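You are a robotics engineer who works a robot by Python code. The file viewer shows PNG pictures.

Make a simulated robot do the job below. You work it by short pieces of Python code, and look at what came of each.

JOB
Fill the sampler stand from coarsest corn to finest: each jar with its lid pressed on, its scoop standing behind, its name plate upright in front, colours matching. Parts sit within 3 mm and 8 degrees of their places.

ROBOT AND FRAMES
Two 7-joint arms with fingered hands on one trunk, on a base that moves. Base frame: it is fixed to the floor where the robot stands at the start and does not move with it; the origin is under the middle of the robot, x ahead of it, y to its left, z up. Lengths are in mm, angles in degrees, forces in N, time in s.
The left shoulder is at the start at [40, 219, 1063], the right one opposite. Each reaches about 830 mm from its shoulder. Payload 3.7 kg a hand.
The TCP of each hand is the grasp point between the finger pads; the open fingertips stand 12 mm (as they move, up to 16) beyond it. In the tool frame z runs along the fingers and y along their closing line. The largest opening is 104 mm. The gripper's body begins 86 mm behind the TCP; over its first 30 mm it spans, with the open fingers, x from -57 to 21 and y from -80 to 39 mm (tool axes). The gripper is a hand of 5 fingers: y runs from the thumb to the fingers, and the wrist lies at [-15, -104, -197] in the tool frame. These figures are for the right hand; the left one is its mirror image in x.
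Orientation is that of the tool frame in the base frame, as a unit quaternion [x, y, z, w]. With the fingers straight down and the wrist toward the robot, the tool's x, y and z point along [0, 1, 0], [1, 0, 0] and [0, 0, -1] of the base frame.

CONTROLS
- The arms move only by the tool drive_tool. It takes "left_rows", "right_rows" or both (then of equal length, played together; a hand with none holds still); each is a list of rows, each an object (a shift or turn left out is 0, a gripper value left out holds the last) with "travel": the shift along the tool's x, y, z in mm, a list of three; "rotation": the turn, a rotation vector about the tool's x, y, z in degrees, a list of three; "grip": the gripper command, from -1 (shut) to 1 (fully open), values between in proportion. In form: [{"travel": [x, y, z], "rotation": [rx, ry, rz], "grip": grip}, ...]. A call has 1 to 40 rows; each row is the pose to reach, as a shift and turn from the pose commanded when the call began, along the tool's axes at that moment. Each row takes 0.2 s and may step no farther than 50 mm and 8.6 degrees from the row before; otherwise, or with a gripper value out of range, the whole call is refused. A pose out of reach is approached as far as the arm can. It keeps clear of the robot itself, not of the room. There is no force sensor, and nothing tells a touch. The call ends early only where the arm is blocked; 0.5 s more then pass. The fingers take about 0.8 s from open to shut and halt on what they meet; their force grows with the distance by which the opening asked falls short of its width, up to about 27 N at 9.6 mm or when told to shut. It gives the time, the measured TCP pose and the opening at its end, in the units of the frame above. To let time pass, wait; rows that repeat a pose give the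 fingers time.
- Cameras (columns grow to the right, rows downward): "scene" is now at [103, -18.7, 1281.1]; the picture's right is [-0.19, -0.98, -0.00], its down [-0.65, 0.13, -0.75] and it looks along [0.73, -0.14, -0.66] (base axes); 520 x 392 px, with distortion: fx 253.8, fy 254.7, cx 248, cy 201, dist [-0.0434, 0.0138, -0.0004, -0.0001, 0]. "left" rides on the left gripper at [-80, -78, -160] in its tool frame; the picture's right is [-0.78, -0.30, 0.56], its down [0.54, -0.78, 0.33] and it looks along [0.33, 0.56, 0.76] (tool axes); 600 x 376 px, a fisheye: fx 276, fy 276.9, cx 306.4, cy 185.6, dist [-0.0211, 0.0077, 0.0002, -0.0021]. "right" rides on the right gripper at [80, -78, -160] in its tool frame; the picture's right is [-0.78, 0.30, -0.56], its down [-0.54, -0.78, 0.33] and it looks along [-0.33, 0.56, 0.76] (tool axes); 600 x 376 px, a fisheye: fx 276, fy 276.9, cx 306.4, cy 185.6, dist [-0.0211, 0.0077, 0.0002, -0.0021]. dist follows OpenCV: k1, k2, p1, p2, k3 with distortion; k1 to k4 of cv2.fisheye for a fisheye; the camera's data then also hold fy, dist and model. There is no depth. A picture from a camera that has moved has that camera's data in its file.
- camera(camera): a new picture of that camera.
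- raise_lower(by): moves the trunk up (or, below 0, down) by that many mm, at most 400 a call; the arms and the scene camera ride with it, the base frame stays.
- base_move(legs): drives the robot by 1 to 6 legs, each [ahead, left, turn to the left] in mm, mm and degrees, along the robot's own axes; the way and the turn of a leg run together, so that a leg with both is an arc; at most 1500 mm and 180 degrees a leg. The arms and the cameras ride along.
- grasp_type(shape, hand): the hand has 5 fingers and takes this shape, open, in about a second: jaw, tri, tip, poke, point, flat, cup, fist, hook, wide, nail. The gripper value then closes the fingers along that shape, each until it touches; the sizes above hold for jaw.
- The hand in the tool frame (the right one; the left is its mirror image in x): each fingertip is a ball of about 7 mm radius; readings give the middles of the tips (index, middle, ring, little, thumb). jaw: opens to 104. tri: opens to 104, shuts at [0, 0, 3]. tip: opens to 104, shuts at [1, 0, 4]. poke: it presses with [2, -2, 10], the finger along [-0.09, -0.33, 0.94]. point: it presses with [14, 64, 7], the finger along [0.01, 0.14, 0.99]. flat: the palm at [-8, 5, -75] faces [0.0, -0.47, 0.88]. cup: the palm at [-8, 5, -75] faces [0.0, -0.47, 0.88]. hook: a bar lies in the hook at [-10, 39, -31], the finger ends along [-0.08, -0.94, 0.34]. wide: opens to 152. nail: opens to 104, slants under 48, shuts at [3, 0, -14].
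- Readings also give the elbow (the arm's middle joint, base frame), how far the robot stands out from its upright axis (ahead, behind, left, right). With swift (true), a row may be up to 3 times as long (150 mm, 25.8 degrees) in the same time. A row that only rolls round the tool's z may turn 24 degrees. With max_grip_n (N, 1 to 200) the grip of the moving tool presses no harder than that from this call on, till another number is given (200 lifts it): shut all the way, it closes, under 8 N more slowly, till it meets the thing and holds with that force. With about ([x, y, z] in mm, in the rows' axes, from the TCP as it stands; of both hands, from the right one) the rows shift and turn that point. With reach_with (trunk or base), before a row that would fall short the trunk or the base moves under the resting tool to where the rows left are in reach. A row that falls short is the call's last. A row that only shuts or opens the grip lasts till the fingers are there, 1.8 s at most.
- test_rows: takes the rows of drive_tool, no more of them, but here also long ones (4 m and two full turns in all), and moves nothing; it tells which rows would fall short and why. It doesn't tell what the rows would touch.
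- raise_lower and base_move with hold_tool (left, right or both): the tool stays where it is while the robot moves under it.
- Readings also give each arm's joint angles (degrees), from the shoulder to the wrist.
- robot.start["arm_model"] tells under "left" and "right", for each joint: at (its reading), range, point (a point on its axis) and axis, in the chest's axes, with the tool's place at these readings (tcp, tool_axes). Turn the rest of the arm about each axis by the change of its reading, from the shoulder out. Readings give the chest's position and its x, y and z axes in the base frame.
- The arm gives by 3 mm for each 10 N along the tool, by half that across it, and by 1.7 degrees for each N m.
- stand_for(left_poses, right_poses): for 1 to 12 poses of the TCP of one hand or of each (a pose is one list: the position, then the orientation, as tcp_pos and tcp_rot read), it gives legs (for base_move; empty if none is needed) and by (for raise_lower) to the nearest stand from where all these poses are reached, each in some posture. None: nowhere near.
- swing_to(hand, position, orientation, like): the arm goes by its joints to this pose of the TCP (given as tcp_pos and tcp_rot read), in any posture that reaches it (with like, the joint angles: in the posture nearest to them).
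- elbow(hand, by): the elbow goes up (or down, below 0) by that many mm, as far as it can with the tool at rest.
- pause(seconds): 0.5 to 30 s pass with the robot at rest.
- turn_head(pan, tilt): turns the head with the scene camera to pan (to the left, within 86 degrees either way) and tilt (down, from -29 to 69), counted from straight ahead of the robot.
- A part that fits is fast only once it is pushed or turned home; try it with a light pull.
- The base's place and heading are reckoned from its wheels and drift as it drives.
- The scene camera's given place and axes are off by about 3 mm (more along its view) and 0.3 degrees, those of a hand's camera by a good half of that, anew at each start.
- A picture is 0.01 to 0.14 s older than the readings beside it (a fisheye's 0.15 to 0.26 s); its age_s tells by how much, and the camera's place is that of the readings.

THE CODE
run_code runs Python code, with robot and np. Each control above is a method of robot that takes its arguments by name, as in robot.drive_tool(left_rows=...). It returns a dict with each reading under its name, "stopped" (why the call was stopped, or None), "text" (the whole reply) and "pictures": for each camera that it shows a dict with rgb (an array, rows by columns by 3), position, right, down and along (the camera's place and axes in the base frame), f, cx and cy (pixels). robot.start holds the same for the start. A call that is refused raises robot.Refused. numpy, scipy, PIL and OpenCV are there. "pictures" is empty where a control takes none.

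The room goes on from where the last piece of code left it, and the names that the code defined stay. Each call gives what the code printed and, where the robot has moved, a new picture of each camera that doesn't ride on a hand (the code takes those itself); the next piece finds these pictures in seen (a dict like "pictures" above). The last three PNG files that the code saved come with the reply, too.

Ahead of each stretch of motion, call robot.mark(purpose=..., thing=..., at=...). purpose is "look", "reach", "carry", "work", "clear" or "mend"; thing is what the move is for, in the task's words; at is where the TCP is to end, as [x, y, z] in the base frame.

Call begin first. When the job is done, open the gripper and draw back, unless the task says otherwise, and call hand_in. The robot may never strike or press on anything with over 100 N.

Request:
begin()

```text
The code runs in /workdir/runs/start0.
clock: 0.0
left_tcp_pos: [424.8, -28.7, 1081.2]
left_tcp_rot: [0.706, 0.708, -0.001, 0.0]
left_gripper_width: 103.7
left_shape: jaw
left_fingertips: [[-5.3, 57.9, 3.7], [11.1, 57.7, 3.9], [28.8, 59.6, -0.3], [43.0, 56.9, -19.4], [0.4, -58.9, 1.3]]
left_joint angles: [110.9, 11.5, -70.6, 100.0, 76.6, -108.0, 83.7]
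left_elbow: [331.6, 262.4, 1178.6]
right_tcp_pos: [299.6, -457.6, 1161.6]
right_tcp_rot: [0.707, 0.707, 0.001, -0.001]
right_gripper_width: 103.5
right_shape: jaw
right_fingertips: [[5.6, 57.7, 2.7], [-11.3, 59.3, 3.5], [-28.4, 59.3, -0.1], [-42.7, 57.2, -18.6], [-1.1, -58.9, 1.2]]
right_joint angles: [37.6, 106.1, 12.3, 101.2, 108.5, -99.1, 14.3]
right_elbow: [-1.7, -521.1, 1146.1]
trunk travel left (down, up): [-300.0, 171.0]
robot x, y, heading: [-2.8, 0.9, -0.2]
stands out: [501.0, 399.0, 322.0, 592.0]
chest position: [-0.4, -1.4, 1062.5]
chest axes: [[1.0, 0.0, -0.0005], [0.0, 1.0, 0.0021], [0.0005, -0.0021, 1.0]]
head pan, tilt: [-11.0, 41.6]
at 0 s; pictures: scene
```

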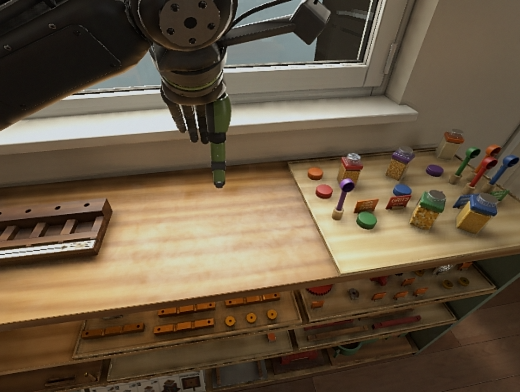

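```python
from PIL import Image
import cv2, json
print(robot.start.keys())
print({k:v for k,v in robot.start.items() if k not in('pictures','text')})
def save(p,name,s=2,crop=None):
    im=p['rgb'] if isinstance(p,dict) else p
    im=np.asarray(im).astype(np.uint8)
    if crop: im=im[crop[1]:crop[3],crop[0]:crop[2]]
    im=cv2.resize(im,None,fx=s,fy=s,interpolation=cv2.INTER_CUBIC)
    Image.fromarray(im).save(name)
P={}
for c in ['scene','left','right']:
    r=robot.camera(camera=c)
    P[c]=r['pictures'][c]
    print({k:v for k,v in P[c].items() if k!='rgb'})
    save(P[c],c+'.png',2)
```

```text
dict_keys(['stopped', 'text', 'clock', 'left_tcp_pos', 'left_tcp_rot', 'left_gripper_width', 'left_shape', 'left_fingertips', 'left_joint angles', 'left_elbow', 'right_tcp_pos', 'right_tcp_rot', 'right_gripper_width', 'right_shape', 'right_fingertips', 'right_joint angles', 'right_elbow', 'trunk travel left (down, up)', 'robot x, y, heading', 'stands out', 'chest position', 'chest axes', 'head pan, tilt', 'pictures', 'arm_model'])
{'stopped': None, 'clock': 0.0, 'left_tcp_pos': [424.8, -28.7, 1081.2], 'left_tcp_rot': [0.706, 0.708, -0.001, 0.0], 'left_gripper_width': 103.7, 'left_shape': 'jaw', 'left_fingertips': [[-5.3, 57.9, 3.7], [11.1, 57.7, 3.9], [28.8, 59.6, -0.3], [43.0, 56.9, -19.4], [0.4, -58.9, 1.3]], 'left_joint angles': [110.9, 11.5, -70.6, 100.0, 76.6, -108.0, 83.7], 'left_elbow': [331.6, 262.4, 1178.6], 'right_tcp_pos': [299.6, -457.6, 1161.6], 'right_tcp_rot': [0.707, 0.707, 0.001, -0.001], 'right_gripper_width': 103.5, 'right_shape': 'jaw', 'right_fingertips': [[5.6, 57.7, 2.7], [-11.3, 59.3, 3.5], [-28.4, 59.3, -0.1], [-42.7, 57.2, -18.6], [-1.1, -58.9, 1.2]], 'right_joint angles': [37.6, 106.1, 12.3, 101.2, 108.5, -99.1, 14.3], 'right_elbow': [-1.7, -521.1,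 1146.1], 'trunk travel left (down, up)': [-300.0, 171.0], 'robot x, y, heading': [-2.8, 0.9, -0.2], 'stands out': [501.0, 399.0, 322.0, 592.0], 'chest position': [-0.4, -1.4, 1062.5], 'chest axes': [[1.0, 0.0, -0.0005], [0.0, 1.0, 0.0021], [0.0005, -0.0021, 1.0]], 'head pan, tilt': [-11.0, 41.6], 'arm_model': {'left': {'at': [110.9, 11.54, -70.61, 99.95, 76.57, -107.99, 83.68], 'range': [[-66.0, 170.0], [-23.0, 147.0], [-147.0, 147.0], [2.0, 144.0], [-164.0, 164.0], [-115.0, 115.0], [-172.0, 172.0]], 'point': [[39.5, 152.9, 0.3], [39.5, 221.4, 0.1], [126.6, 240.5, 33.4], [330.9, 266.6, 118.6], [339.6, 178.9, 156.2], [319.5, -9.1, 218.5], [352.6, -9.3, 174.6]], 'axis': [[0.0, -1.0, 0.0021], [-0.3573, 0.002, 0.934], [-0.9151, -0.2008, -0.3496], [0.399, -0.327, -0.8566], [0.1014, 0.9442, -0.3132], [-0.7938, -0.113, -0.5976], [-0.6017, 0.0025, 0.7987]], 'slides': [False, False, False, False, False, False, False], 'tcp': [423.9, -24.8, 21.3], 'tool_axes': [[-0.001, 1.0, -0.0038], [1.0, 0.001, -0.0001], [-0.0001, -0.0038, -1.0]]}, 'right': {'at': [37.63, 106.08, 12.33, 101.22, 108.47, -99.1, 14.32], 'range': [[-66.0, 170.0], [-23.0, 147.0], [-147.0, 147.0], [2.0, 144.0], [-164.0, 164.0], [-115.0, 115.0], [-172.0, 172.0]], 'point': [[39.5, -148.4, 0.9], [39.5, -216.9, 1.1], [23.4, -308.3, 22.1], [-1.2, -520.3, 86.4], [60.6, -515.8, 159.5], [193.8, -466.8, 299.2], [226.9, -466.9, 255.2]], 'axis': [[0.0, -1.0, 0.0021], [-0.7917, -0.0013, -0.6109], [-0.1692, -0.9604, 0.2213], [-0.7425, 0.2718, 0.6122], [0.6686, 0.2465, 0.7016], [0.1974, -0.9684, 0.1521], [0.6022, -0.0026, -0.7984]], 'slides': [False, False, False, False, False, False, False], 'tcp': [298.3, -452.4, 101.9], 'tool_axes': [[0.0, 1.0, -0.0033], [1.0, 0.0, 0.0005], [0.0005, -0.0033, -1.0]]}}}
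{'position': array([ 103. ,  -18.7, 1281.1]), 'right': array([-0.1908, -0.9816, -0.002 ]), 'down': array([-0.6519,  0.1282, -0.7474]), 'along': array([ 0.7339, -0.1413, -0.6644]), 'f': 253.8, 'cx': 248.0, 'cy': 201.0, 'fy': 254.7, 'dist': array([-0.0434,  0.0138, -0.0004, -0.0001,  0.    ]), 'model': 'radial', 'age_s': 0.101}
{'position': array([ 346.4, -110.1, 1243.6]), 'right': array([-0.2969, -0.7764, -0.556 ]), 'down': array([-0.7771,  0.5348, -0.3319]), 'along': array([ 0.5549,  0.3336, -0.7621]), 'f': 276.0, 'cx': 306.4, 'cy': 185.6, 'fy': 276.9, 'dist': array([-0.0211,  0.0077,  0.0002, -0.0021]), 'model': 'fisheye', 'age_s': 0.165}
{'position': array([ 221.7, -379.5, 1320.2]), 'right': array([ 0.2959, -0.7771,  0.5554]), 'down': array([-0.7772, -0.534 , -0.333 ]), 'along': array([ 0.5554, -0.3331, -0.7619]), 'f': 276.0, 'cx': 306.4, 'cy': 185.6, 'fy': 276.9, 'dist': array([-0.0211,  0.0077,  0.0002, -0.0021]), 'model': 'fisheye', 'age_s': 0.252}
at 0 s; pictures: scene.png, left.png, right.png
```

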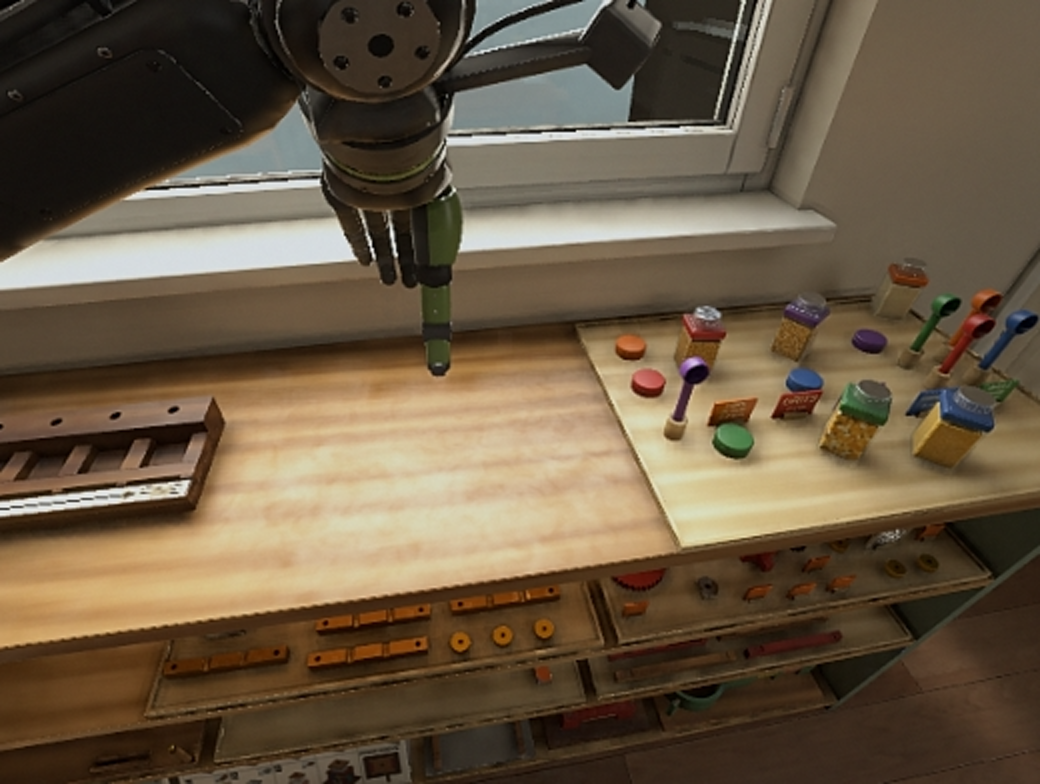

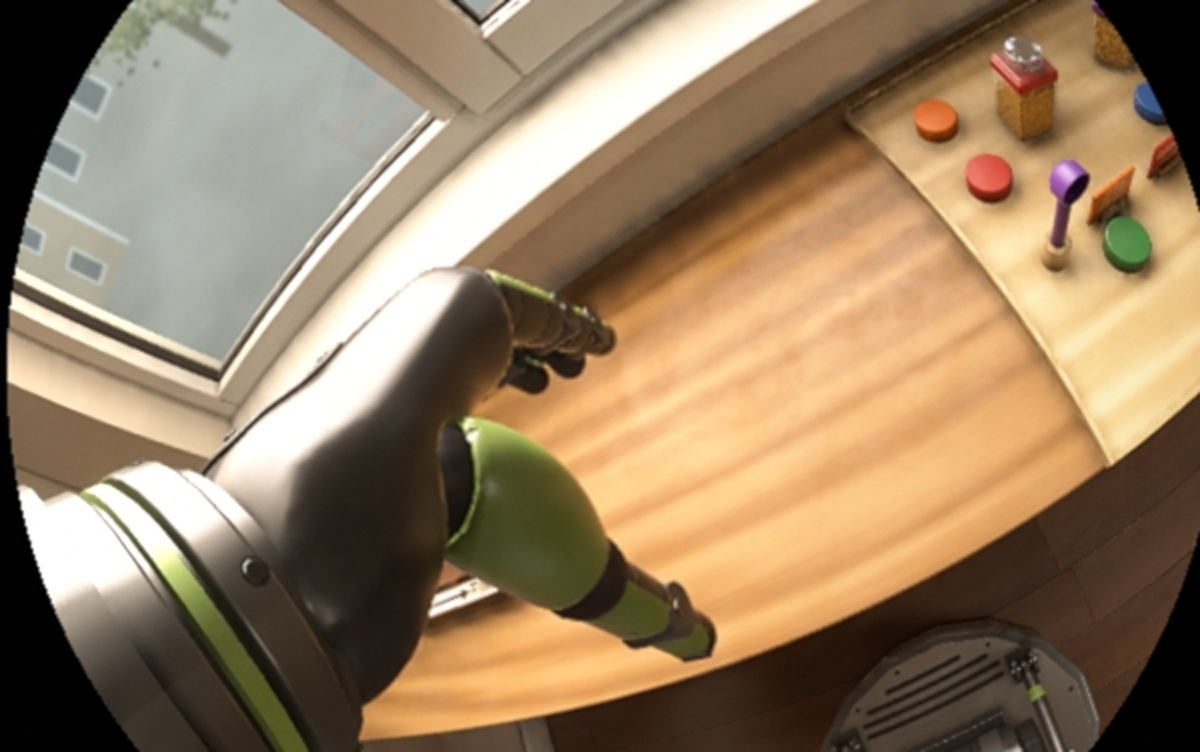

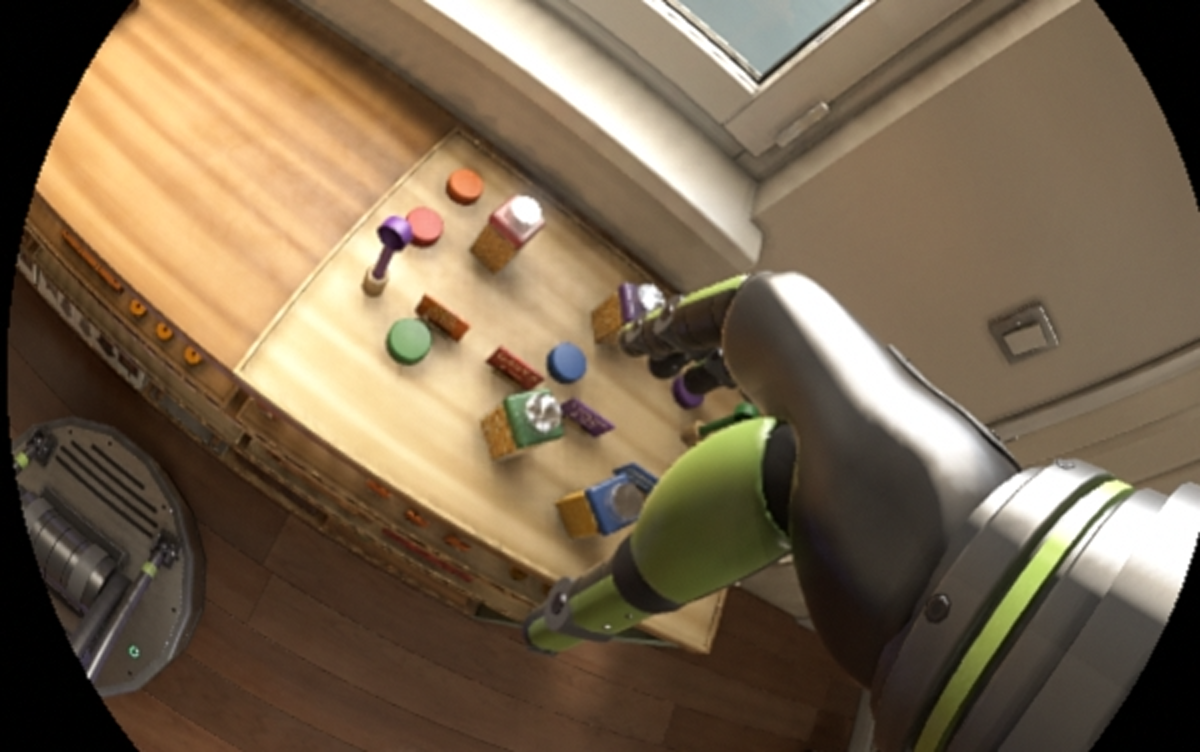

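```python
from scipy.spatial.transform import Rotation as Rot
from scipy.optimize import least_squares
np.set_printoptions(precision=1,suppress=True,linewidth=160)
def Km(p): return np.array([[p['f'],0,p['cx']],[0,p['fy'],p['cy']],[0,0,1.]])
def Rc(p):
    M=np.array([p['right'],p['down'],p['along']],float).T
    u,s,vt=np.linalg.svd(M); return u@vt
def rays(p,uv):
    uv=np.array(uv,float).reshape(-1,1,2)
    if p['model']=='fisheye': n=cv2.fisheye.undistortPoints(uv,Km(p),np.array(p['dist'],float)[:4]).reshape(-1,2)
    else: n=cv2.undistortPoints(uv,Km(p),np.array(p['dist'],float)).reshape(-1,2)
    d=np.c_[n,np.ones(len(n))]@Rc(p).T
    return d/np.linalg.norm(d,axis=1,keepdims=True)
def proj(p,X):
    X=np.array(X,float).reshape(-1,3); c=(X-p['position'])@Rc(p)
    if p['model']=='fisheye':
        r=np.hypot(c[:,0],c[:,1]); th=np.arctan2(r,c[:,2]); k=p['dist']
        td=th*(1+k[0]*th**2+k[1]*th**4+k[2]*th**6+k[3]*th**8); s=td/np.maximum(r,1e-9)
        return np.c_[p['f']*c[:,0]*s+p['cx'],p['fy']*c[:,1]*s+p['cy']]
    x=c[:,0]/c[:,2]; y=c[:,1]/c[:,2]; r2=x*x+y*y; k1,k2,p1,p2,k3=p['dist']
    f=1+k1*r2+k2*r2**2+k3*r2**3
    return np.c_[p['f']*(x*f+2*p1*x*y+p2*(r2+2*x*x))+p['cx'],p['fy']*(y*f+p1*(r2+2*y*y)+2*p2*x*y)+p['cy']]
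def onz(p,uv,z):
    d=rays(p,uv); t=(z-p['position'][2])/d[:,2]; return p['position']+d*t[:,None]
def tri(obs):
    A=np.zeros((3,3));b=np.zeros(3)
    for p,uv in obs:
        d=rays(p,uv)[0]; M=np.eye(3)-np.outer(d,d); A+=M; b+=M@p['position']
    X=np.linalg.solve(A,b)
    return X,[np.round(proj(p,X)[0]-uv,1) for p,uv in obs]
def zoom(p,name,box,s=6,grid=10,pts=None,gam=1.0):
    im=np.asarray(p['rgb']).astype(np.uint8)[box[1]:box[3],box[0]:box[2]]
    im=cv2.resize(im,None,fx=s,fy=s,interpolation=cv2.INTER_CUBIC)
    if gam!=1: im=(255*(im/255.)**gam).astype(np.uint8)
    im=im.copy()
    if grid:
        for u in range((box[0]//grid+1)*grid,box[2],grid):
            x=int((u-box[0]+.5)*s); cv2.line(im,(x,0),(x,8),(255,255,0),1); cv2.putText(im,str(u),(x-12,20),0,.4,(255,255,0),1)
        for v in range((box[1]//grid+1)*grid,box[3],grid):
            y=int((v-box[1]+.5)*s); cv2.line(im,(0,y),(8,y),(255,255,0),1); cv2.putText(im,str(v),(10,y+4),0,.4,(255,255,0),1)
    if pts is not None:
        for u,v in pts: cv2.circle(im,(int((u-box[0]+.5)*s),int((v-box[1]+.5)*s)),2,(0,255,255),-1)
    Image.fromarray(im).save(name)
S0=P['scene'];L0=P['left'];R0=P['right']
robot.mark(purpose='look',thing='sampler stand')
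r=robot.turn_head(pan=35,tilt=42); print(r['text'])
S1=robot.camera(camera='scene')['pictures']['scene']
save(S1,'a.png',2.5)
zoom(S0,'b.png',(280,115,520,285),5)
zoom(R0,'c.png',(160,70,380,290),5)
```

```text
clock: 1.5
left_tcp_pos: [424.5, -28.7, 1081.5]
left_tcp_rot: [0.706, 0.708, -0.001, -0.001]
left_gripper_width: 103.7
left_shape: jaw
left_fingertips: [[-5.3, 57.9, 3.7], [11.1, 57.7, 3.9], [28.8, 59.6, -0.3], [43.0, 56.9, -19.4], [0.4, -58.9, 1.3]]
left_joint angles: [110.9, 11.5, -70.6, 99.9, 76.6, -108.1, 83.7]
left_elbow: [331.6, 262.4, 1178.6]
right_tcp_pos: [299.3, -457.7, 1161.4]
right_tcp_rot: [0.707, 0.707, 0.0, -0.001]
right_gripper_width: 103.5
right_shape: jaw
right_fingertips: [[5.6, 57.7, 2.7], [-11.3, 59.3, 3.5], [-28.4, 59.3, -0.1], [-42.7, 57.2, -18.6], [-1.1, -58.9, 1.2]]
right_joint angles: [37.8, 106.0, 12.2, 101.2, 108.4, -99.2, 14.3]
right_elbow: [-0.1, -525.1, 1148.0]
trunk travel left (down, up): [-300.0, 171.0]
robot x, y, heading: [-2.8, 0.9, -0.2]
stands out: [501.0, 399.0, 322.0, 592.0]
chest position: [-0.4, -1.4, 1062.5]
chest axes: [[1.0, 0.0, -0.0005], [0.0, 1.0, 0.0021], [0.0005, -0.0021, 1.0]]
head pan, tilt: [34.9, 42.0]
at 2 s; pictures: scene, a.png, b.png, c.png
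```

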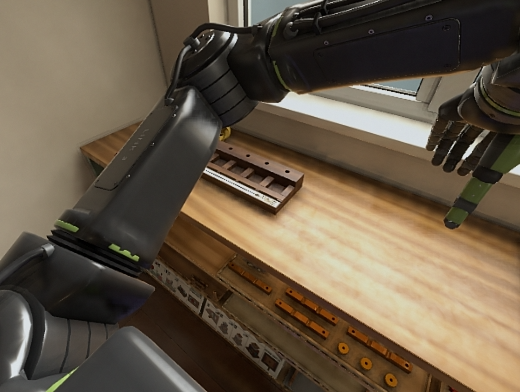

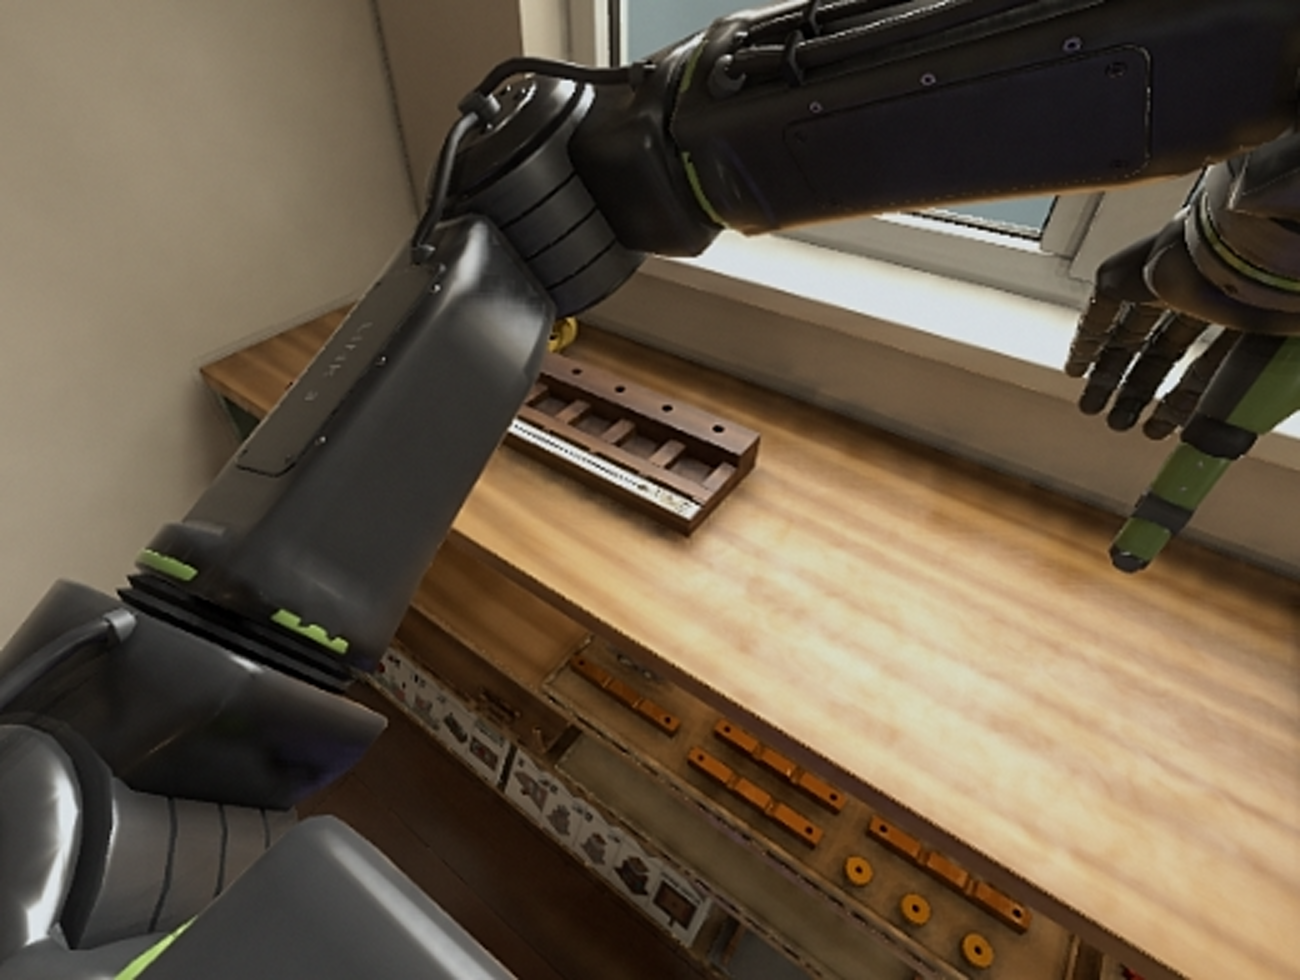

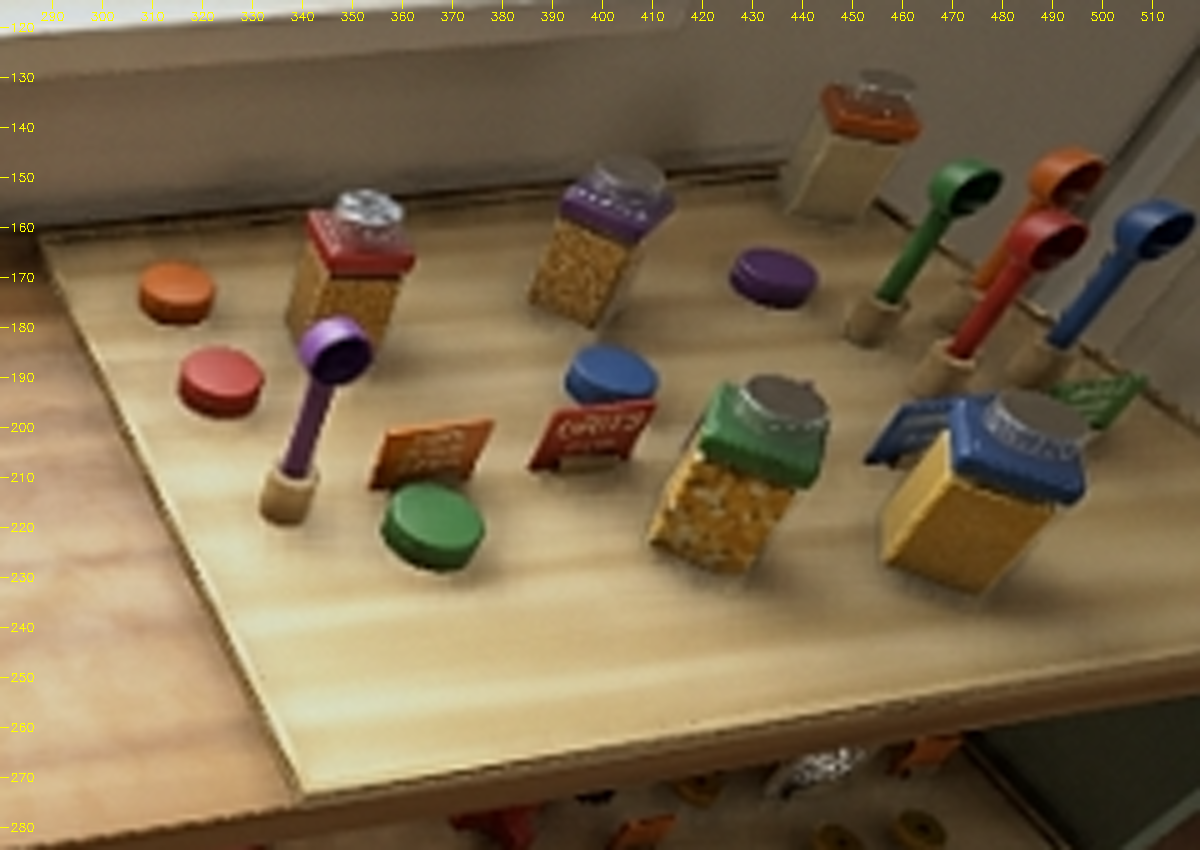

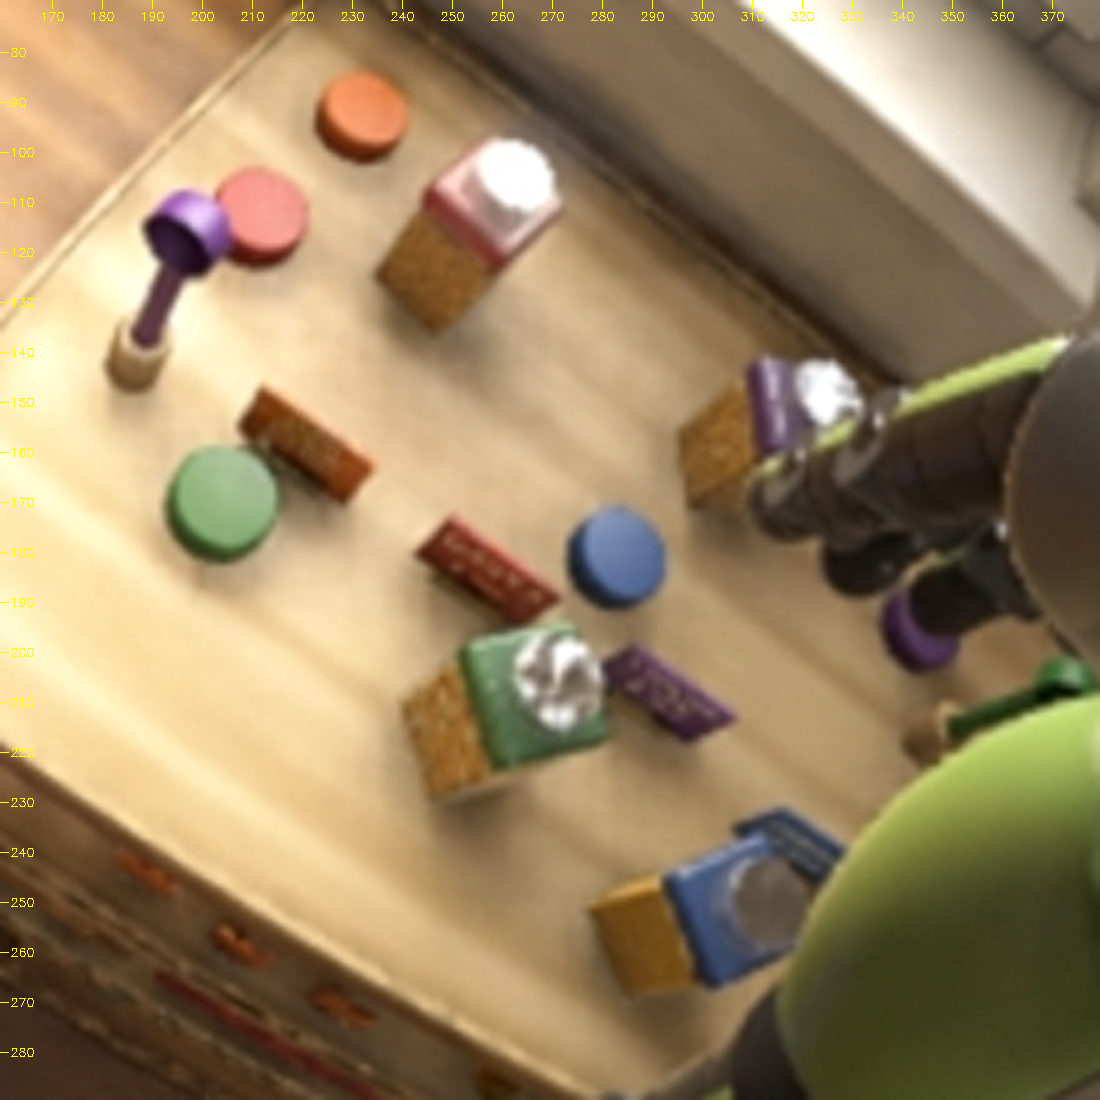

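```python
zoom(L0,'a.png',(410,0,600,160),6)
zoom(S1,'b.png',(190,115,320,225),9)
zoom(S0,'c.png',(0,180,130,275),9)
for n,a,b in [('orange lid',(315,171.5),(232,91.5)),('red lid',(323.5,189.5),(211.5,112)),('green lid',(366.5,217.5),(204,169)),('blue lid',(402,188.5),(283,180)),('pur scoop',(347,185),(197,116)),('tray corner',(340,274),(118,186)),('tray back',(288,161.5),(229,63.5)),
  ('orange plate TR',(378,198.5),(234.5,162.5)),('orange plate TL',(356.5,201),(212,147)),('red plate TL',(392,195.5),(250,173)),('red plate TR',(411,194.5),(272,189))]:
    print(n,*tri([(S0,a),(R0,b)]))
```

```text
orange lid [ 665.4 -328.3  850.6] [array([0.3, 0.6]), array([ 0.3, -0.7])]
red lid [ 586.4 -321.4  846.9] [array([0.3, 0.6]), array([ 0.3, -0.8])]
green lid [ 462.6 -376.9  851.5] [array([0.4, 0.6]), array([ 0.2, -0.9])]
blue lid [ 539.9 -527.5  855.6] [array([0.4, 0.6]), array([ 0.2, -0.8])]
pur scoop [ 492.7 -317.1  936.2] [array([0.2, 0.3]), array([ 0.1, -0.5])]
tray corner [ 346.9 -256.5  828.8] [array([0., 0.]), array([ 0., -0.])]
tray back [ 749.  -273.1  839.4] [array([0.2, 0.4]), array([ 0.2, -0.5])]
orange plate TR [ 496.3 -419.1  876.1] [array([0.3, 0.4]), array([ 0.2, -0.6])]
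orange plate TL [ 501.7 -366.5  870.7] [array([0.6, 0.9]), array([ 0.3, -1.3])]
red plate TL [ 493.1 -453.8  882. ] [array([0.5, 0.6]), array([ 0.2, -0.9])]
red plate TR [ 491.4 -507.3  878.8] [array([0.3, 0.3]), array([ 0.1, -0.5])]
at 2 s; pictures: a.png, b.png, c.png
```

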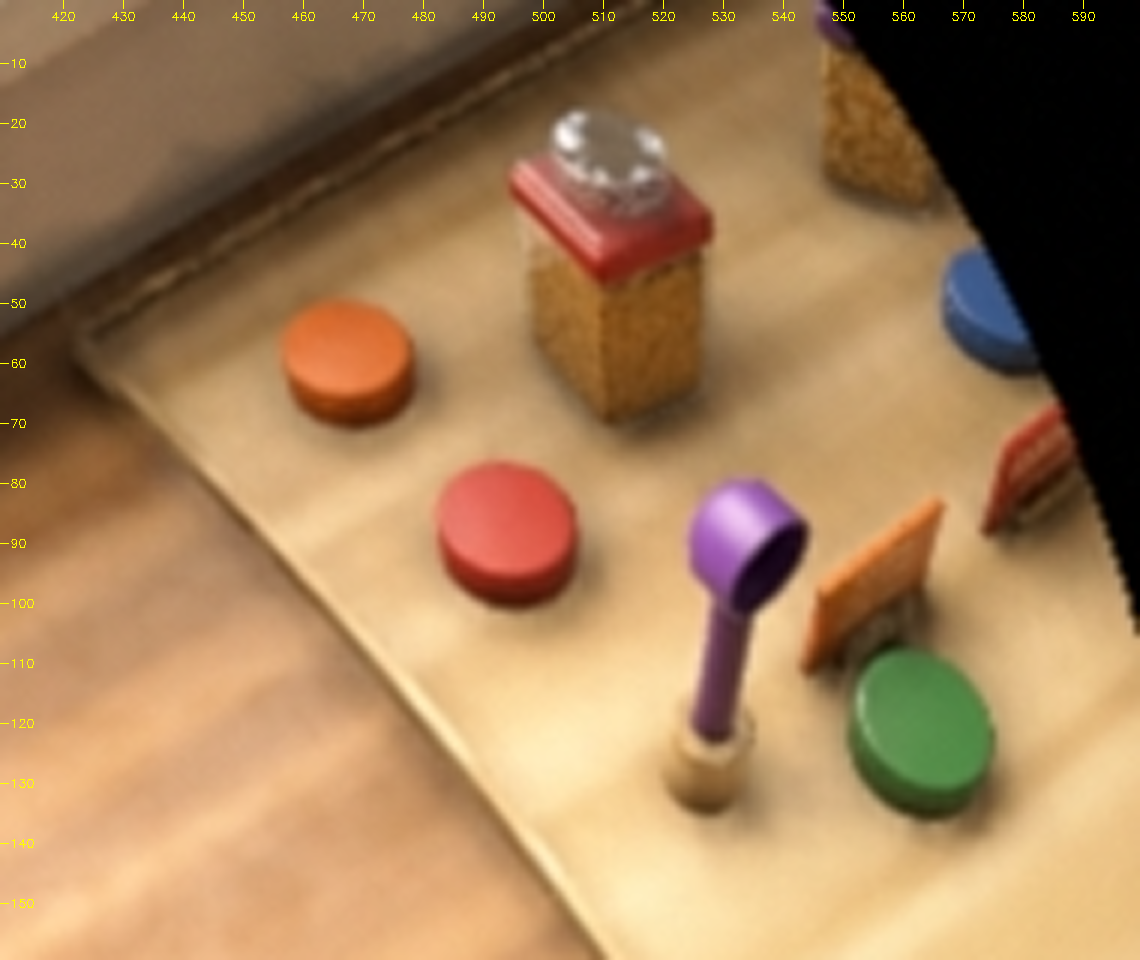

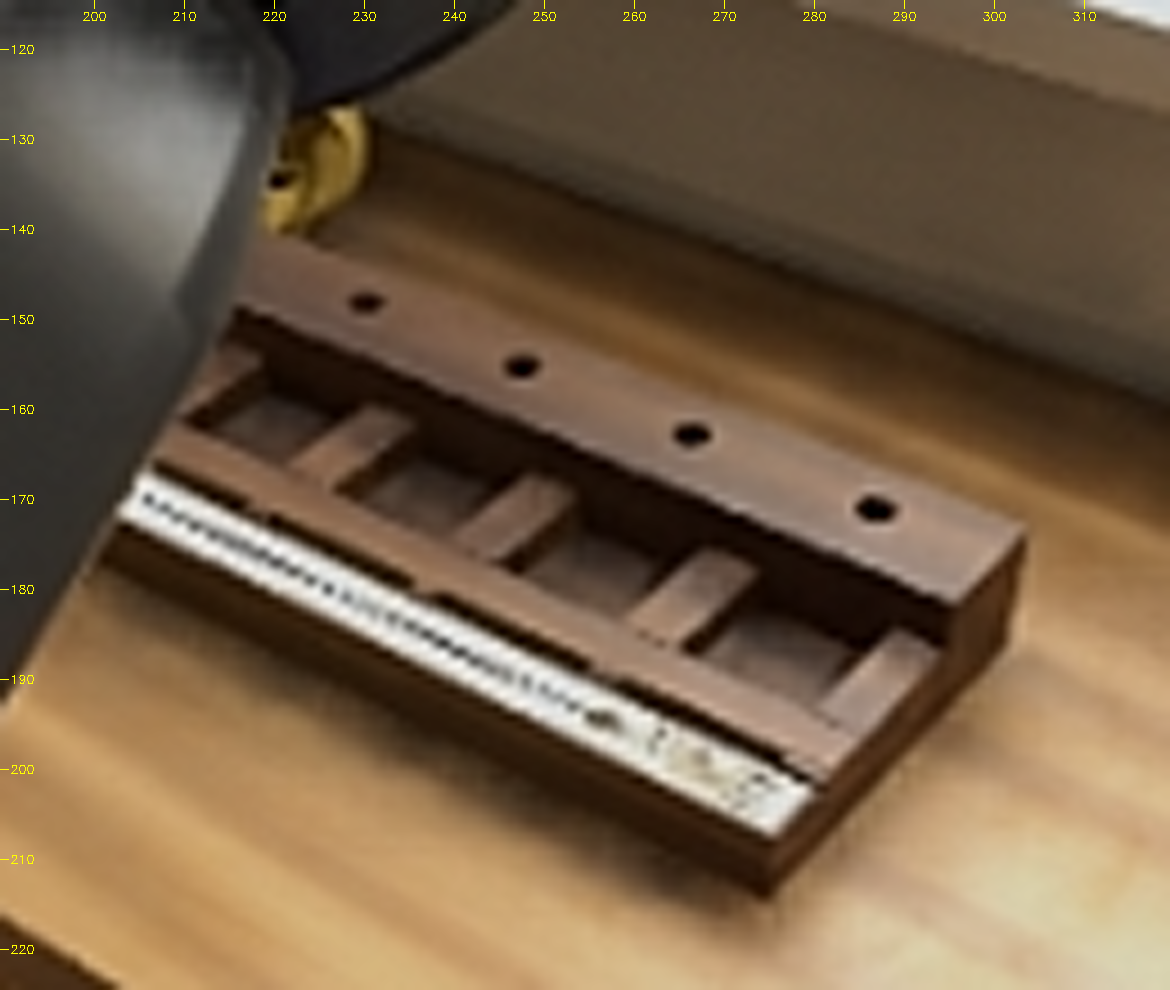

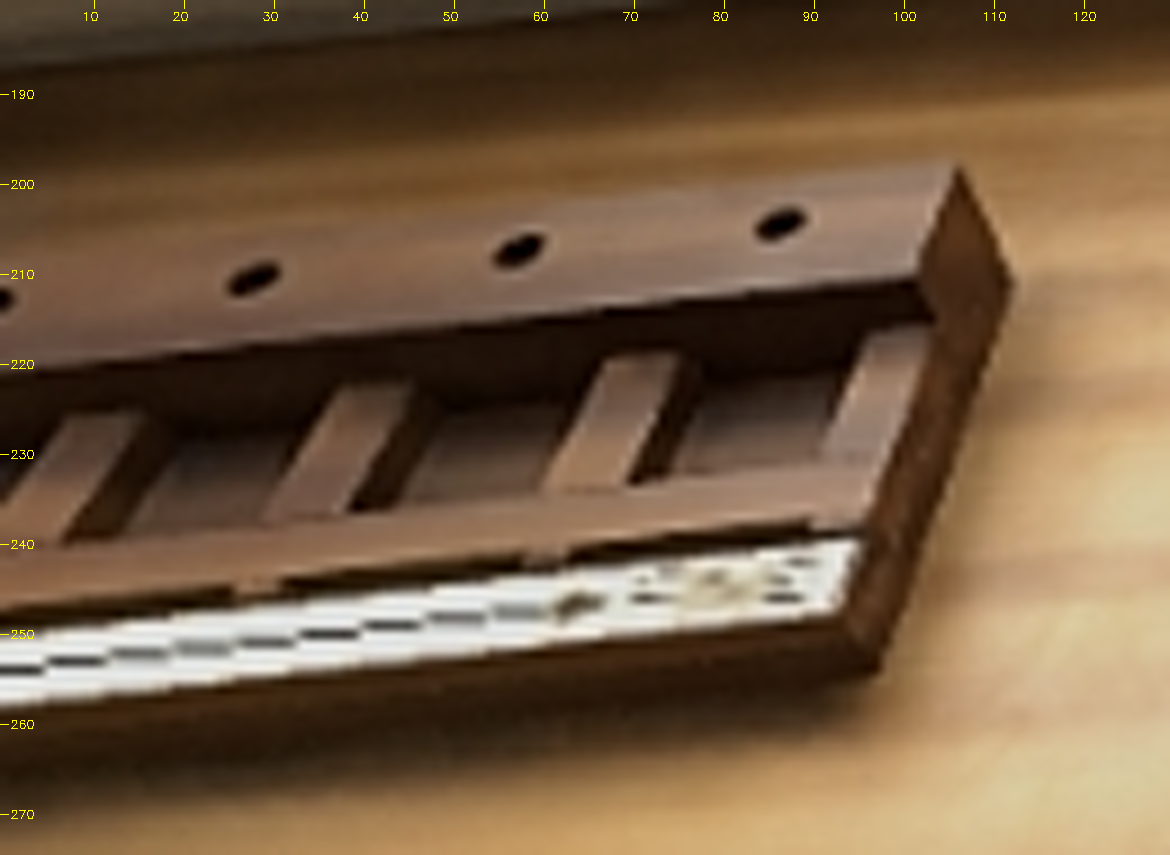

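```python
zt=830
print('stand bottom corners',onz(S0,[(97,254.5),(112,211)],zt), onz(S1,[(275,214.5),(301.5,186)],zt))
for z in (850,855,860): print(z,onz(S0,[(92.5,248),(103,215.5)],z),onz(S1,[(275.5,207.5),(294,187)],z))
for z in (870,875,880): print(z,onz(S0,[(106,198),(101.5,210.5),(86.3,204.4),(57.2,207.3),(27.7,210.5)],z),onz(S1,[(303.5,173),(296,181.5),(286.7,171),(266.4,162.8),(247.5,155.2),(230.2,148.2)],z))
for n,a,b,c in [('orange lid',(315,171.5),(232,91.5),(467.3,57.5)),('red lid',(323.5,189.5),(211.5,112),(494,86)),('green lid',(366.5,217.5),(204,169),(563.3,119.5)),('pur scoop',(347,185),(197,116),(534,90.5)),('tray corner',(340,274),(118,186),(555,233.5)),('tray back',(288,161.5),(229,63.5),(423,56)),
  ('orange plate TR',(378,198.5),(234.5,162.5),(566,83)),('red jar top',(353.5,156),(262,104),(510.5,24))]:
    print(n,*tri([(S0,a),(R0,b),(L0,c)]))
print('jars',onz(S0,[(353.5,156),(406,149),(457,131),(437,194.5),(488,197.5)],925))
print('scoops',onz(S0,[(347,185),(472.5,152),(493,150),(489,162.5),(510,160.5)],936))
print('lids',onz(S0,[(434.5,168.5)],851))
print('plates',onz(S0,[(461,195),(509,190)],875),onz(R0,[(286,198.5),(307,213)],875))
print('table edge',onz(S0,[(0,324),(200,293),(340,277),(519,246)],830),onz(S0,[(0,187),(200,169),(285,161)],830))
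```

```text
stand bottom corners [[492.3 244.1 830. ]
 [631.1 239.  830. ]] [[496.6 247.5 830. ]
 [638.2 243.3 830. ]]
850 [[494.9 246.3 850. ]
 [595.2 246.3 850. ]] [[500.2 249.8 850. ]
 [598.3 249.3 850. ]]
855 [[490.3 243.2 855. ]
 [589.5 243.3 855. ]] [[495.5 247.5 855. ]
 [592.4 246.9 855. ]]
860 [[485.8 240.2 860. ]
 [583.8 240.2 860. ]] [[490.7 245.1 860. ]
 [586.5 244.5 860. ]]
870 [[636.7 240.9 870. ]
 [590.9 241.5 870. ]
 [621.  284.  870. ]
 [623.7 352.3 870. ]
 [625.4 420.1 870. ]] [[644.7 246.4 870. ]
 [598.4 246.1 870. ]
 [626.5 289.1 870. ]
 [629.  357.  870. ]
 [631.5 425.7 870. ]
 [634.3 494.2 870. ]]
875 [[630.2 237.7 875. ]
 [585.  238.3 875. ]
 [614.7 280.3 875. ]
 [617.4 347.8 875. ]
 [619.1 414.8 875. ]] [[637.9 244.  875. ]
 [592.2 243.6 875. ]
 [620.  286.1 875. ]
 [622.4 353.2 875. ]
 [624.9 421.1 875. ]
 [627.6 488.7 875. ]]
880 [[623.8 234.6 880. ]
 [579.  235.2 880. ]
 [608.4 276.6 880. ]
 [611.  343.3 880. ]
 [612.7 409.4 880. ]] [[631.2 241.5 880. ]
 [586.  241.2 880. ]
 [613.4 283.1 880. ]
 [615.9 349.4 880. ]
 [618.3 416.5 880. ]
 [621.  483.2 880. ]]
orange lid [ 663.8 -328.4  851.8] [array([0.6, 0.6]), array([ 0.1, -0.6]), array([-0.5, -0.1])]
red lid [ 584.  -321.4  848.8] [array([0.8, 0.6]), array([-0. , -0.6]), array([-0.8, -0.2])]
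green lid [ 461.3 -376.2  852.2] [array([0.6, 0.8]), array([-0.3, -0.7]), array([-0.3, -1. ])]
pur scoop [ 491.5 -316.7  936.6] [array([0.3, 0.5]), array([-0.4, -0.2]), array([-0.4, -0.9])]
tray corner [ 342.7 -255.2  833.5] [array([1. , 0.7]), array([-2. ,  0.6]), array([-0.9, -3.3])]
tray back [ 744.7 -272.7  840.4] [array([0.5, 0.9]), array([-0.6, -0. ]), array([-1.1, -1.6])]
orange plate TR [ 495.2 -418.6  876.4] [array([0.4, 0.6]), array([-0.3, -0.4]), array([-0.3, -0.8])]
red jar top [ 609.7 -399.1  928.9] [array([0.3, 0.6]), array([-0.1, -0.5]), array([-0.3, -0.5])]
jars [[ 618.3 -403.9  925. ]
 [ 624.9 -569.1  925. ]
 [ 694.3 -806.1  925. ]
 [ 436.6 -509.4  925. ]
 [ 405.4 -615.3  925. ]]
scoops [[ 494.  -317.4  936. ]
 [ 561.5 -723.6  936. ]
 [ 559.9 -789.8  936. ]
 [ 509.7 -722.2  936. ]
 [ 507.1 -785.6  936. ]]
lids [[ 613.9 -695.2  851. ]]
plates [[ 469.6 -638.3  875. ]
 [ 462.  -781.2  875. ]] [[ 492.1 -542.9  875. ]
 [ 490.3 -597.   875. ]]
table edge [[ 364.6  379.6  830. ]
 [ 359.9   25.8  830. ]
 [ 340.  -252.7  830. ]
 [ 329.7 -693.5  830. ]] [[ 803.   592.   830. ]
 [ 777.5    3.9  830. ]
 [ 769.7 -270.1  830. ]]
at 2 s; pictures: none, as the robot has not moved
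```

```python
import time, os
print(os.cpu_count())
q=[0.7071,0.7071,0,0]
print(robot.stand_for(left_poses=[[497,-393,870]+q,[610,-400,910]+q,[664,-328,845]+q,[490,-570,870]+q],right_poses=[[694,-806,910]+q,[462,-755,870]+q,[405,-615,910]+q,[540,-527,845]+q])['text'])
print(robot.stand_for(left_poses=[[520,554,875]+q,[620,554,960]+q,[620,350,960]+q],right_poses=[[520,282,875]+q,[620,486,960]+q,[520,554,875]+q])['text'])
zoom(S0,'a.png',(330,60,520,200),6)
zoom(R0,'b.png',(300,40,480,180),6)
```

```text
2
legs: [[0.0, -525.0, 0.0]]
by: 0.0
legs: [[75.0, 450.0, 0.0]]
by: 100.0
at 2 s; pictures: scene, a.png, b.png
```

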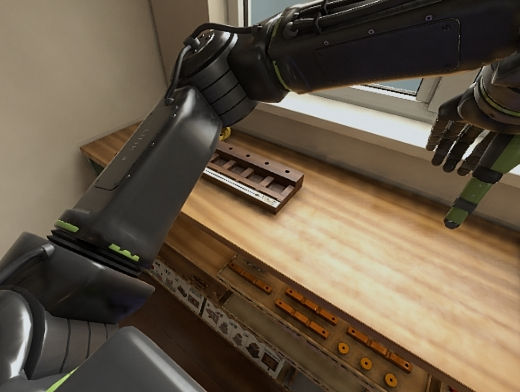

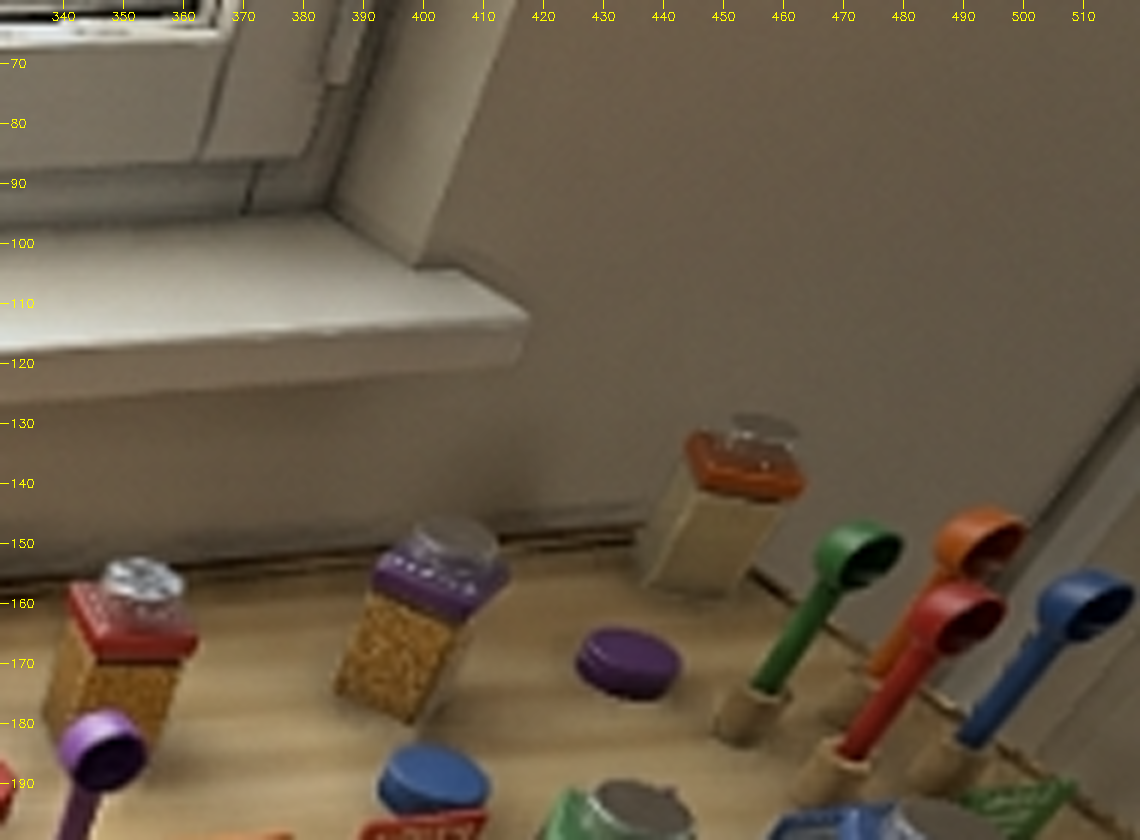

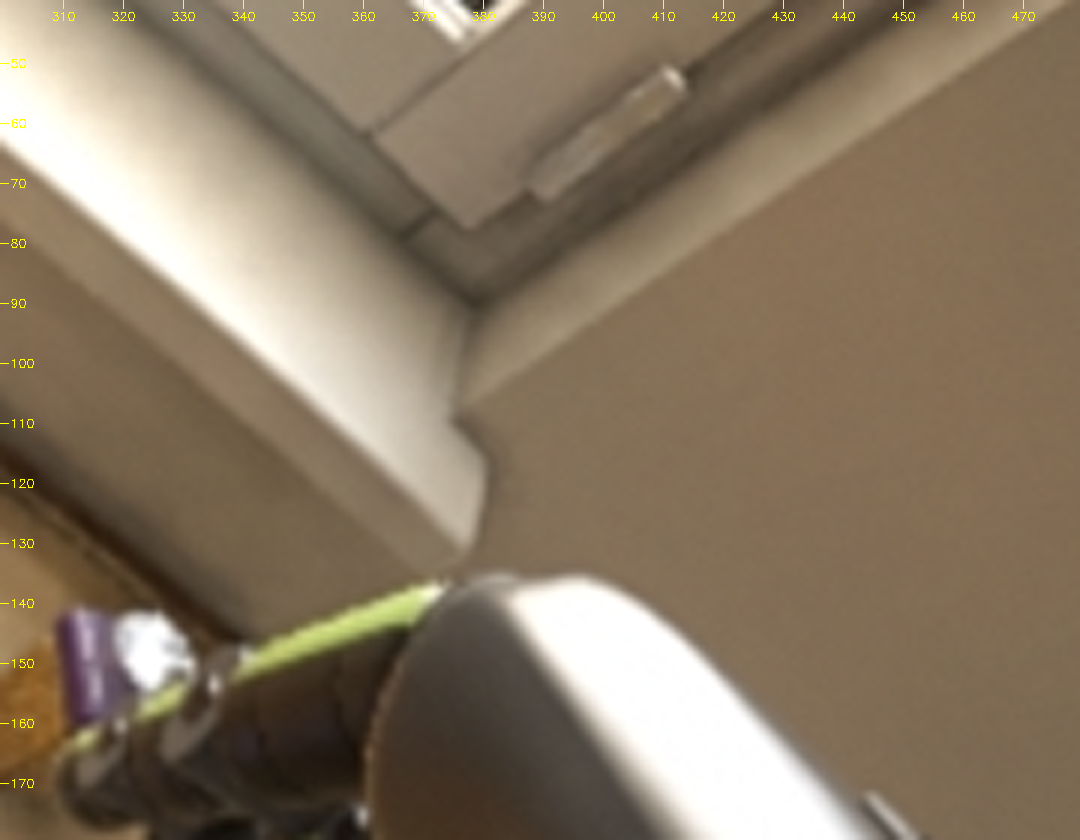

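```python
print('sill corner',*tri([(S0,(417.5,112)),(R0,(378,130))]))
print('wall',*tri([(S0,(399,104)),(R0,(375,108))]))
print('table right front corner', onz(R0,[(354,327)],830), 'base front',onz(R0,[(100,290),(95,265)],250))
AM=robot.start['arm_model']
def fk(h,q):
    m=AM[h]; T=np.eye(4); pts=[]
    for a0,p,ax,qq in zip(m['at'],m['point'],m['axis'],q):
        p=np.array(p); ax=np.array(ax)/np.linalg.norm(ax)
        pts.append(T[:3,:3]@p+T[:3,3])
        R=Rot.from_rotvec(ax*np.radians(qq-a0)).as_matrix(); M=np.eye(4); M[:3,:3]=R; M[:3,3]=p-R@p; T=T@M
    return T[:3,:3]@np.array(m['tcp'])+T[:3,3], T[:3,:3]@np.array(m['tool_axes']).T, np.array(pts)
RD=np.array([[0,1,0],[1,0,0],[0,0,-1.]]).T
def ori(yaw=0,pitch=0,roll=0):
    # yaw about world z; pitch>0: fingers point forward; roll>0: fingers point to left
    return Rot.from_euler('z',yaw,degrees=True).as_matrix()@Rot.from_euler('y',-pitch,degrees=True).as_matrix()@Rot.from_euler('x',roll,degrees=True).as_matrix()@RD
def ik(h,p,R,q0=None):
    m=AM[h]; lo,hi=np.array(m['range']).T; q0=np.array(m['at'] if q0 is None else q0)
    def f(q):
        P_,R_,_=fk(h,q)
        return np.r_[P_-p,np.degrees(Rot.from_matrix(R_@R.T).as_rotvec())*3,0.3*((q-(lo+hi)/2)/((hi-lo)/2))**3*3]
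    s=least_squares(f,np.clip(q0,lo+1,hi-1),bounds=(lo,hi)); return s.x,np.linalg.norm(s.fun[:6])
for dz in (0,80,150):
  for x in (405,500,620,694):
    for y in (-400,-220,-50,100):
        qq,e=ik('right',np.array([x,y,900-1062.5-dz]),ori())
        print(dz,x,y,qq.round(0),round(e,1),fk('right',qq)[2][3].round(0))
```

```text
sill corner [ 711.1 -643.1  989.1] [array([0.2, 0.5]), array([ 0.3, -0.6])]
wall [ 766.5 -618.4  993.8] [array([0.1, 0.3]), array([ 0.2, -0.4])]
table right front corner [[ 319.8 -836.4  830. ]] base front [[ 121.4 -250.2  250. ]
 [ 190.7 -192.2  250. ]]
0 405 -400 [ 32. 100. -31. 122.  78. -55.  34.] 0.0 [  31. -531.   48.]
0 405 -220 [ 93.  67. -85. 137.  62. -81.  71.] 0.0 [ 180. -502.   11.]
0 405 -50 [-66. 147.  73. 130.  65. -76. 102.] 14.9 [ 294. -373.  109.]
0 405 100 [-66. 147.  45. 129. 164.  34. -19.] 164.3 [ 295. -378.  100.]
0 500 -400 [ 73.  77. -64. 104.  72. -67.  28.] 0.0 [ 127. -522.  -16.]
0 500 -220 [-47. 133.  42. 116.  72. -49.  74.] 0.0 [ 216. -439.  144.]
0 500 -50 [-66. 147.  68. 114.  66. -62.  89.] 25.8 [ 295. -374.  107.]
0 500 100 [-66. 147.  48. 114. 164.  20. -18.] 165.5 [ 295. -377.  101.]
0 620 -400 [ 81.  56. -68.  72.  71. -66.  16.] 0.0 [ 232. -468.  -22.]
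0 620 -220 [ 87.  42. -80.  85.  62. -71.  45.] 0.0 [ 288. -415.   -6.]
0 620 -50 [ 92.  19. -87.  78.  60. -75.  62.] 0.0 [ 345. -303.   15.]
0 620 100 [-66. 147.  63. 105.  57. -33.  93.] 162.1 [ 295. -375.  105.]
0 694 -400 [ 84.  37. -62.  41.  68. -65.  -0.] 0.0 [ 301. -396.  -18.]
0 694 -220 [ 86.  29. -74.  59.  62. -68.  30.] 0.0 [ 326. -354.  -14.]
0 694 -50 [ 89.   8. -80.  49.  58. -69.  44.] 0.0 [ 356. -240.    0.]
0 694 100 [ 93. -23. -90.  12.  68. -60.  40.] 11.3 [323. -74.  16.]
80 405 -400 [ 27.  97. -40. 122.  64. -45.  41.] 0.0 [  43. -533.   29.]
80 405 -220 [ 70.  67. -79. 136.  44. -78.  72.] 0.0 [ 176. -501.  -44.]
80 405 -50 [  93.   29. -103.  128.   48.  -87.  104.] 0.0 [ 327. -352.   12.]
80 405 100 [  95.   -1. -103.  105.   56.  -88.  110.] 0.0 [ 355. -194.   26.]
80 500 -400 [ 54.  76. -56. 103.  64. -57.  30.] 0.0 [ 122. -520.  -45.]
80 500 -220 [ 73.  57. -79. 116.  49. -72.  62.] 0.0 [ 222. -472.  -49.]
80 500 -50 [ 86.  28. -94. 108.  48. -80.  85.] 0.0 [ 328. -349.  -18.]
80 500 100 [ 88.   1. -96.  87.  51. -83.  91.] 0.0 [ 357. -204.  -11.]
80 620 -400 [ 68.  54. -62.  72.  65. -59.  16.] 0.0 [ 227. -465.  -66.]
80 620 -220 [ 74.  41. -74.  85.  52. -66.  46.] 0.0 [ 282. -412.  -61.]
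80 620 -50 [ 80.  19. -83.  77.  48. -72.  62.] 0.0 [ 342. -302.  -48.]
80 620 100 [ 82.  -7. -86.  52.  48. -72.  65.] 0.0 [ 349. -156.  -39.]
80 694 -400 [ 73.  36. -55.  40.  63. -58.  -1.] 0.0 [ 298. -391.  -63.]
80 694 -220 [ 75.  28. -69.  58.  54. -62.  31.] 0.0 [ 320. -350.  -65.]
80 694 -50 [ 80.   7. -77.  49.  49. -64.  45.] 0.0 [ 352. -238.  -50.]
80 694 100 [ 85. -23. -90.  11.  62. -53.  44.] 12.3 [322. -75. -26.]
150 405 -400 [-17.  68.   9. 118.  51. -58.  27.] 0.0 [  23. -511. -117.]
150 405 -220 [ 49.  64. -71. 132.  31. -74.  71.] 0.0 [ 163. -493.  -96.]
150 405 -50 [ 74.  30. -98. 124.  33. -89.  98.] 0.0 [ 313. -356.  -80.]
150 405 100 [  79.    0. -102.  102.   41.  -91.  106.] 0.0 [ 350. -200.  -65.]
150 500 -400 [ 40.  72. -51. 100.  57. -50.  31.] 0.0 [ 122. -514.  -76.]
150 500 -220 [ 58.  54. -72. 112.  38. -69.  62.] 0.0 [ 212. -464. -101.]
150 500 -50 [ 71.  28. -89. 105.  35. -80.  82.] 0.0 [ 314. -346.  -93.]
150 500 100 [ 74.   1. -93.  84.  37. -83.  88.] 0.0 [ 344. -203.  -87.]
150 620 -400 [ 57.  51. -55.  68.  60. -53.  14.] 0.0 [ 225. -452. -106.]
150 620 -220 [ 63.  39. -68.  81.  44. -62.  44.] 0.0 [ 274. -401. -110.]
150 620 -50 [ 69.  17. -78.  73.  38. -69.  61.] 0.0 [ 330. -292. -104.]
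150 620 100 [ 73.  -9. -83.  47.  39. -66.  64.] 0.0 [ 337. -146.  -86.]
150 694 -400 [ 67.  31. -47.  33.  59. -52.  -7.] 0.0 [ 300. -370.  -97.]
150 694 -220 [ 67.  25. -64.  54.  47. -56.  29.] 0.0 [ 314. -336. -106.]
150 694 -50 [ 72.   5. -74.  43.  43. -58.  45.] 0.0 [ 344. -224.  -89.]
150 694 100 [ 77. -23. -90.  10.  55. -46.  47.] 19.0 [316. -75. -63.]
at 2 s; pictures: none, as the robot has not moved
```

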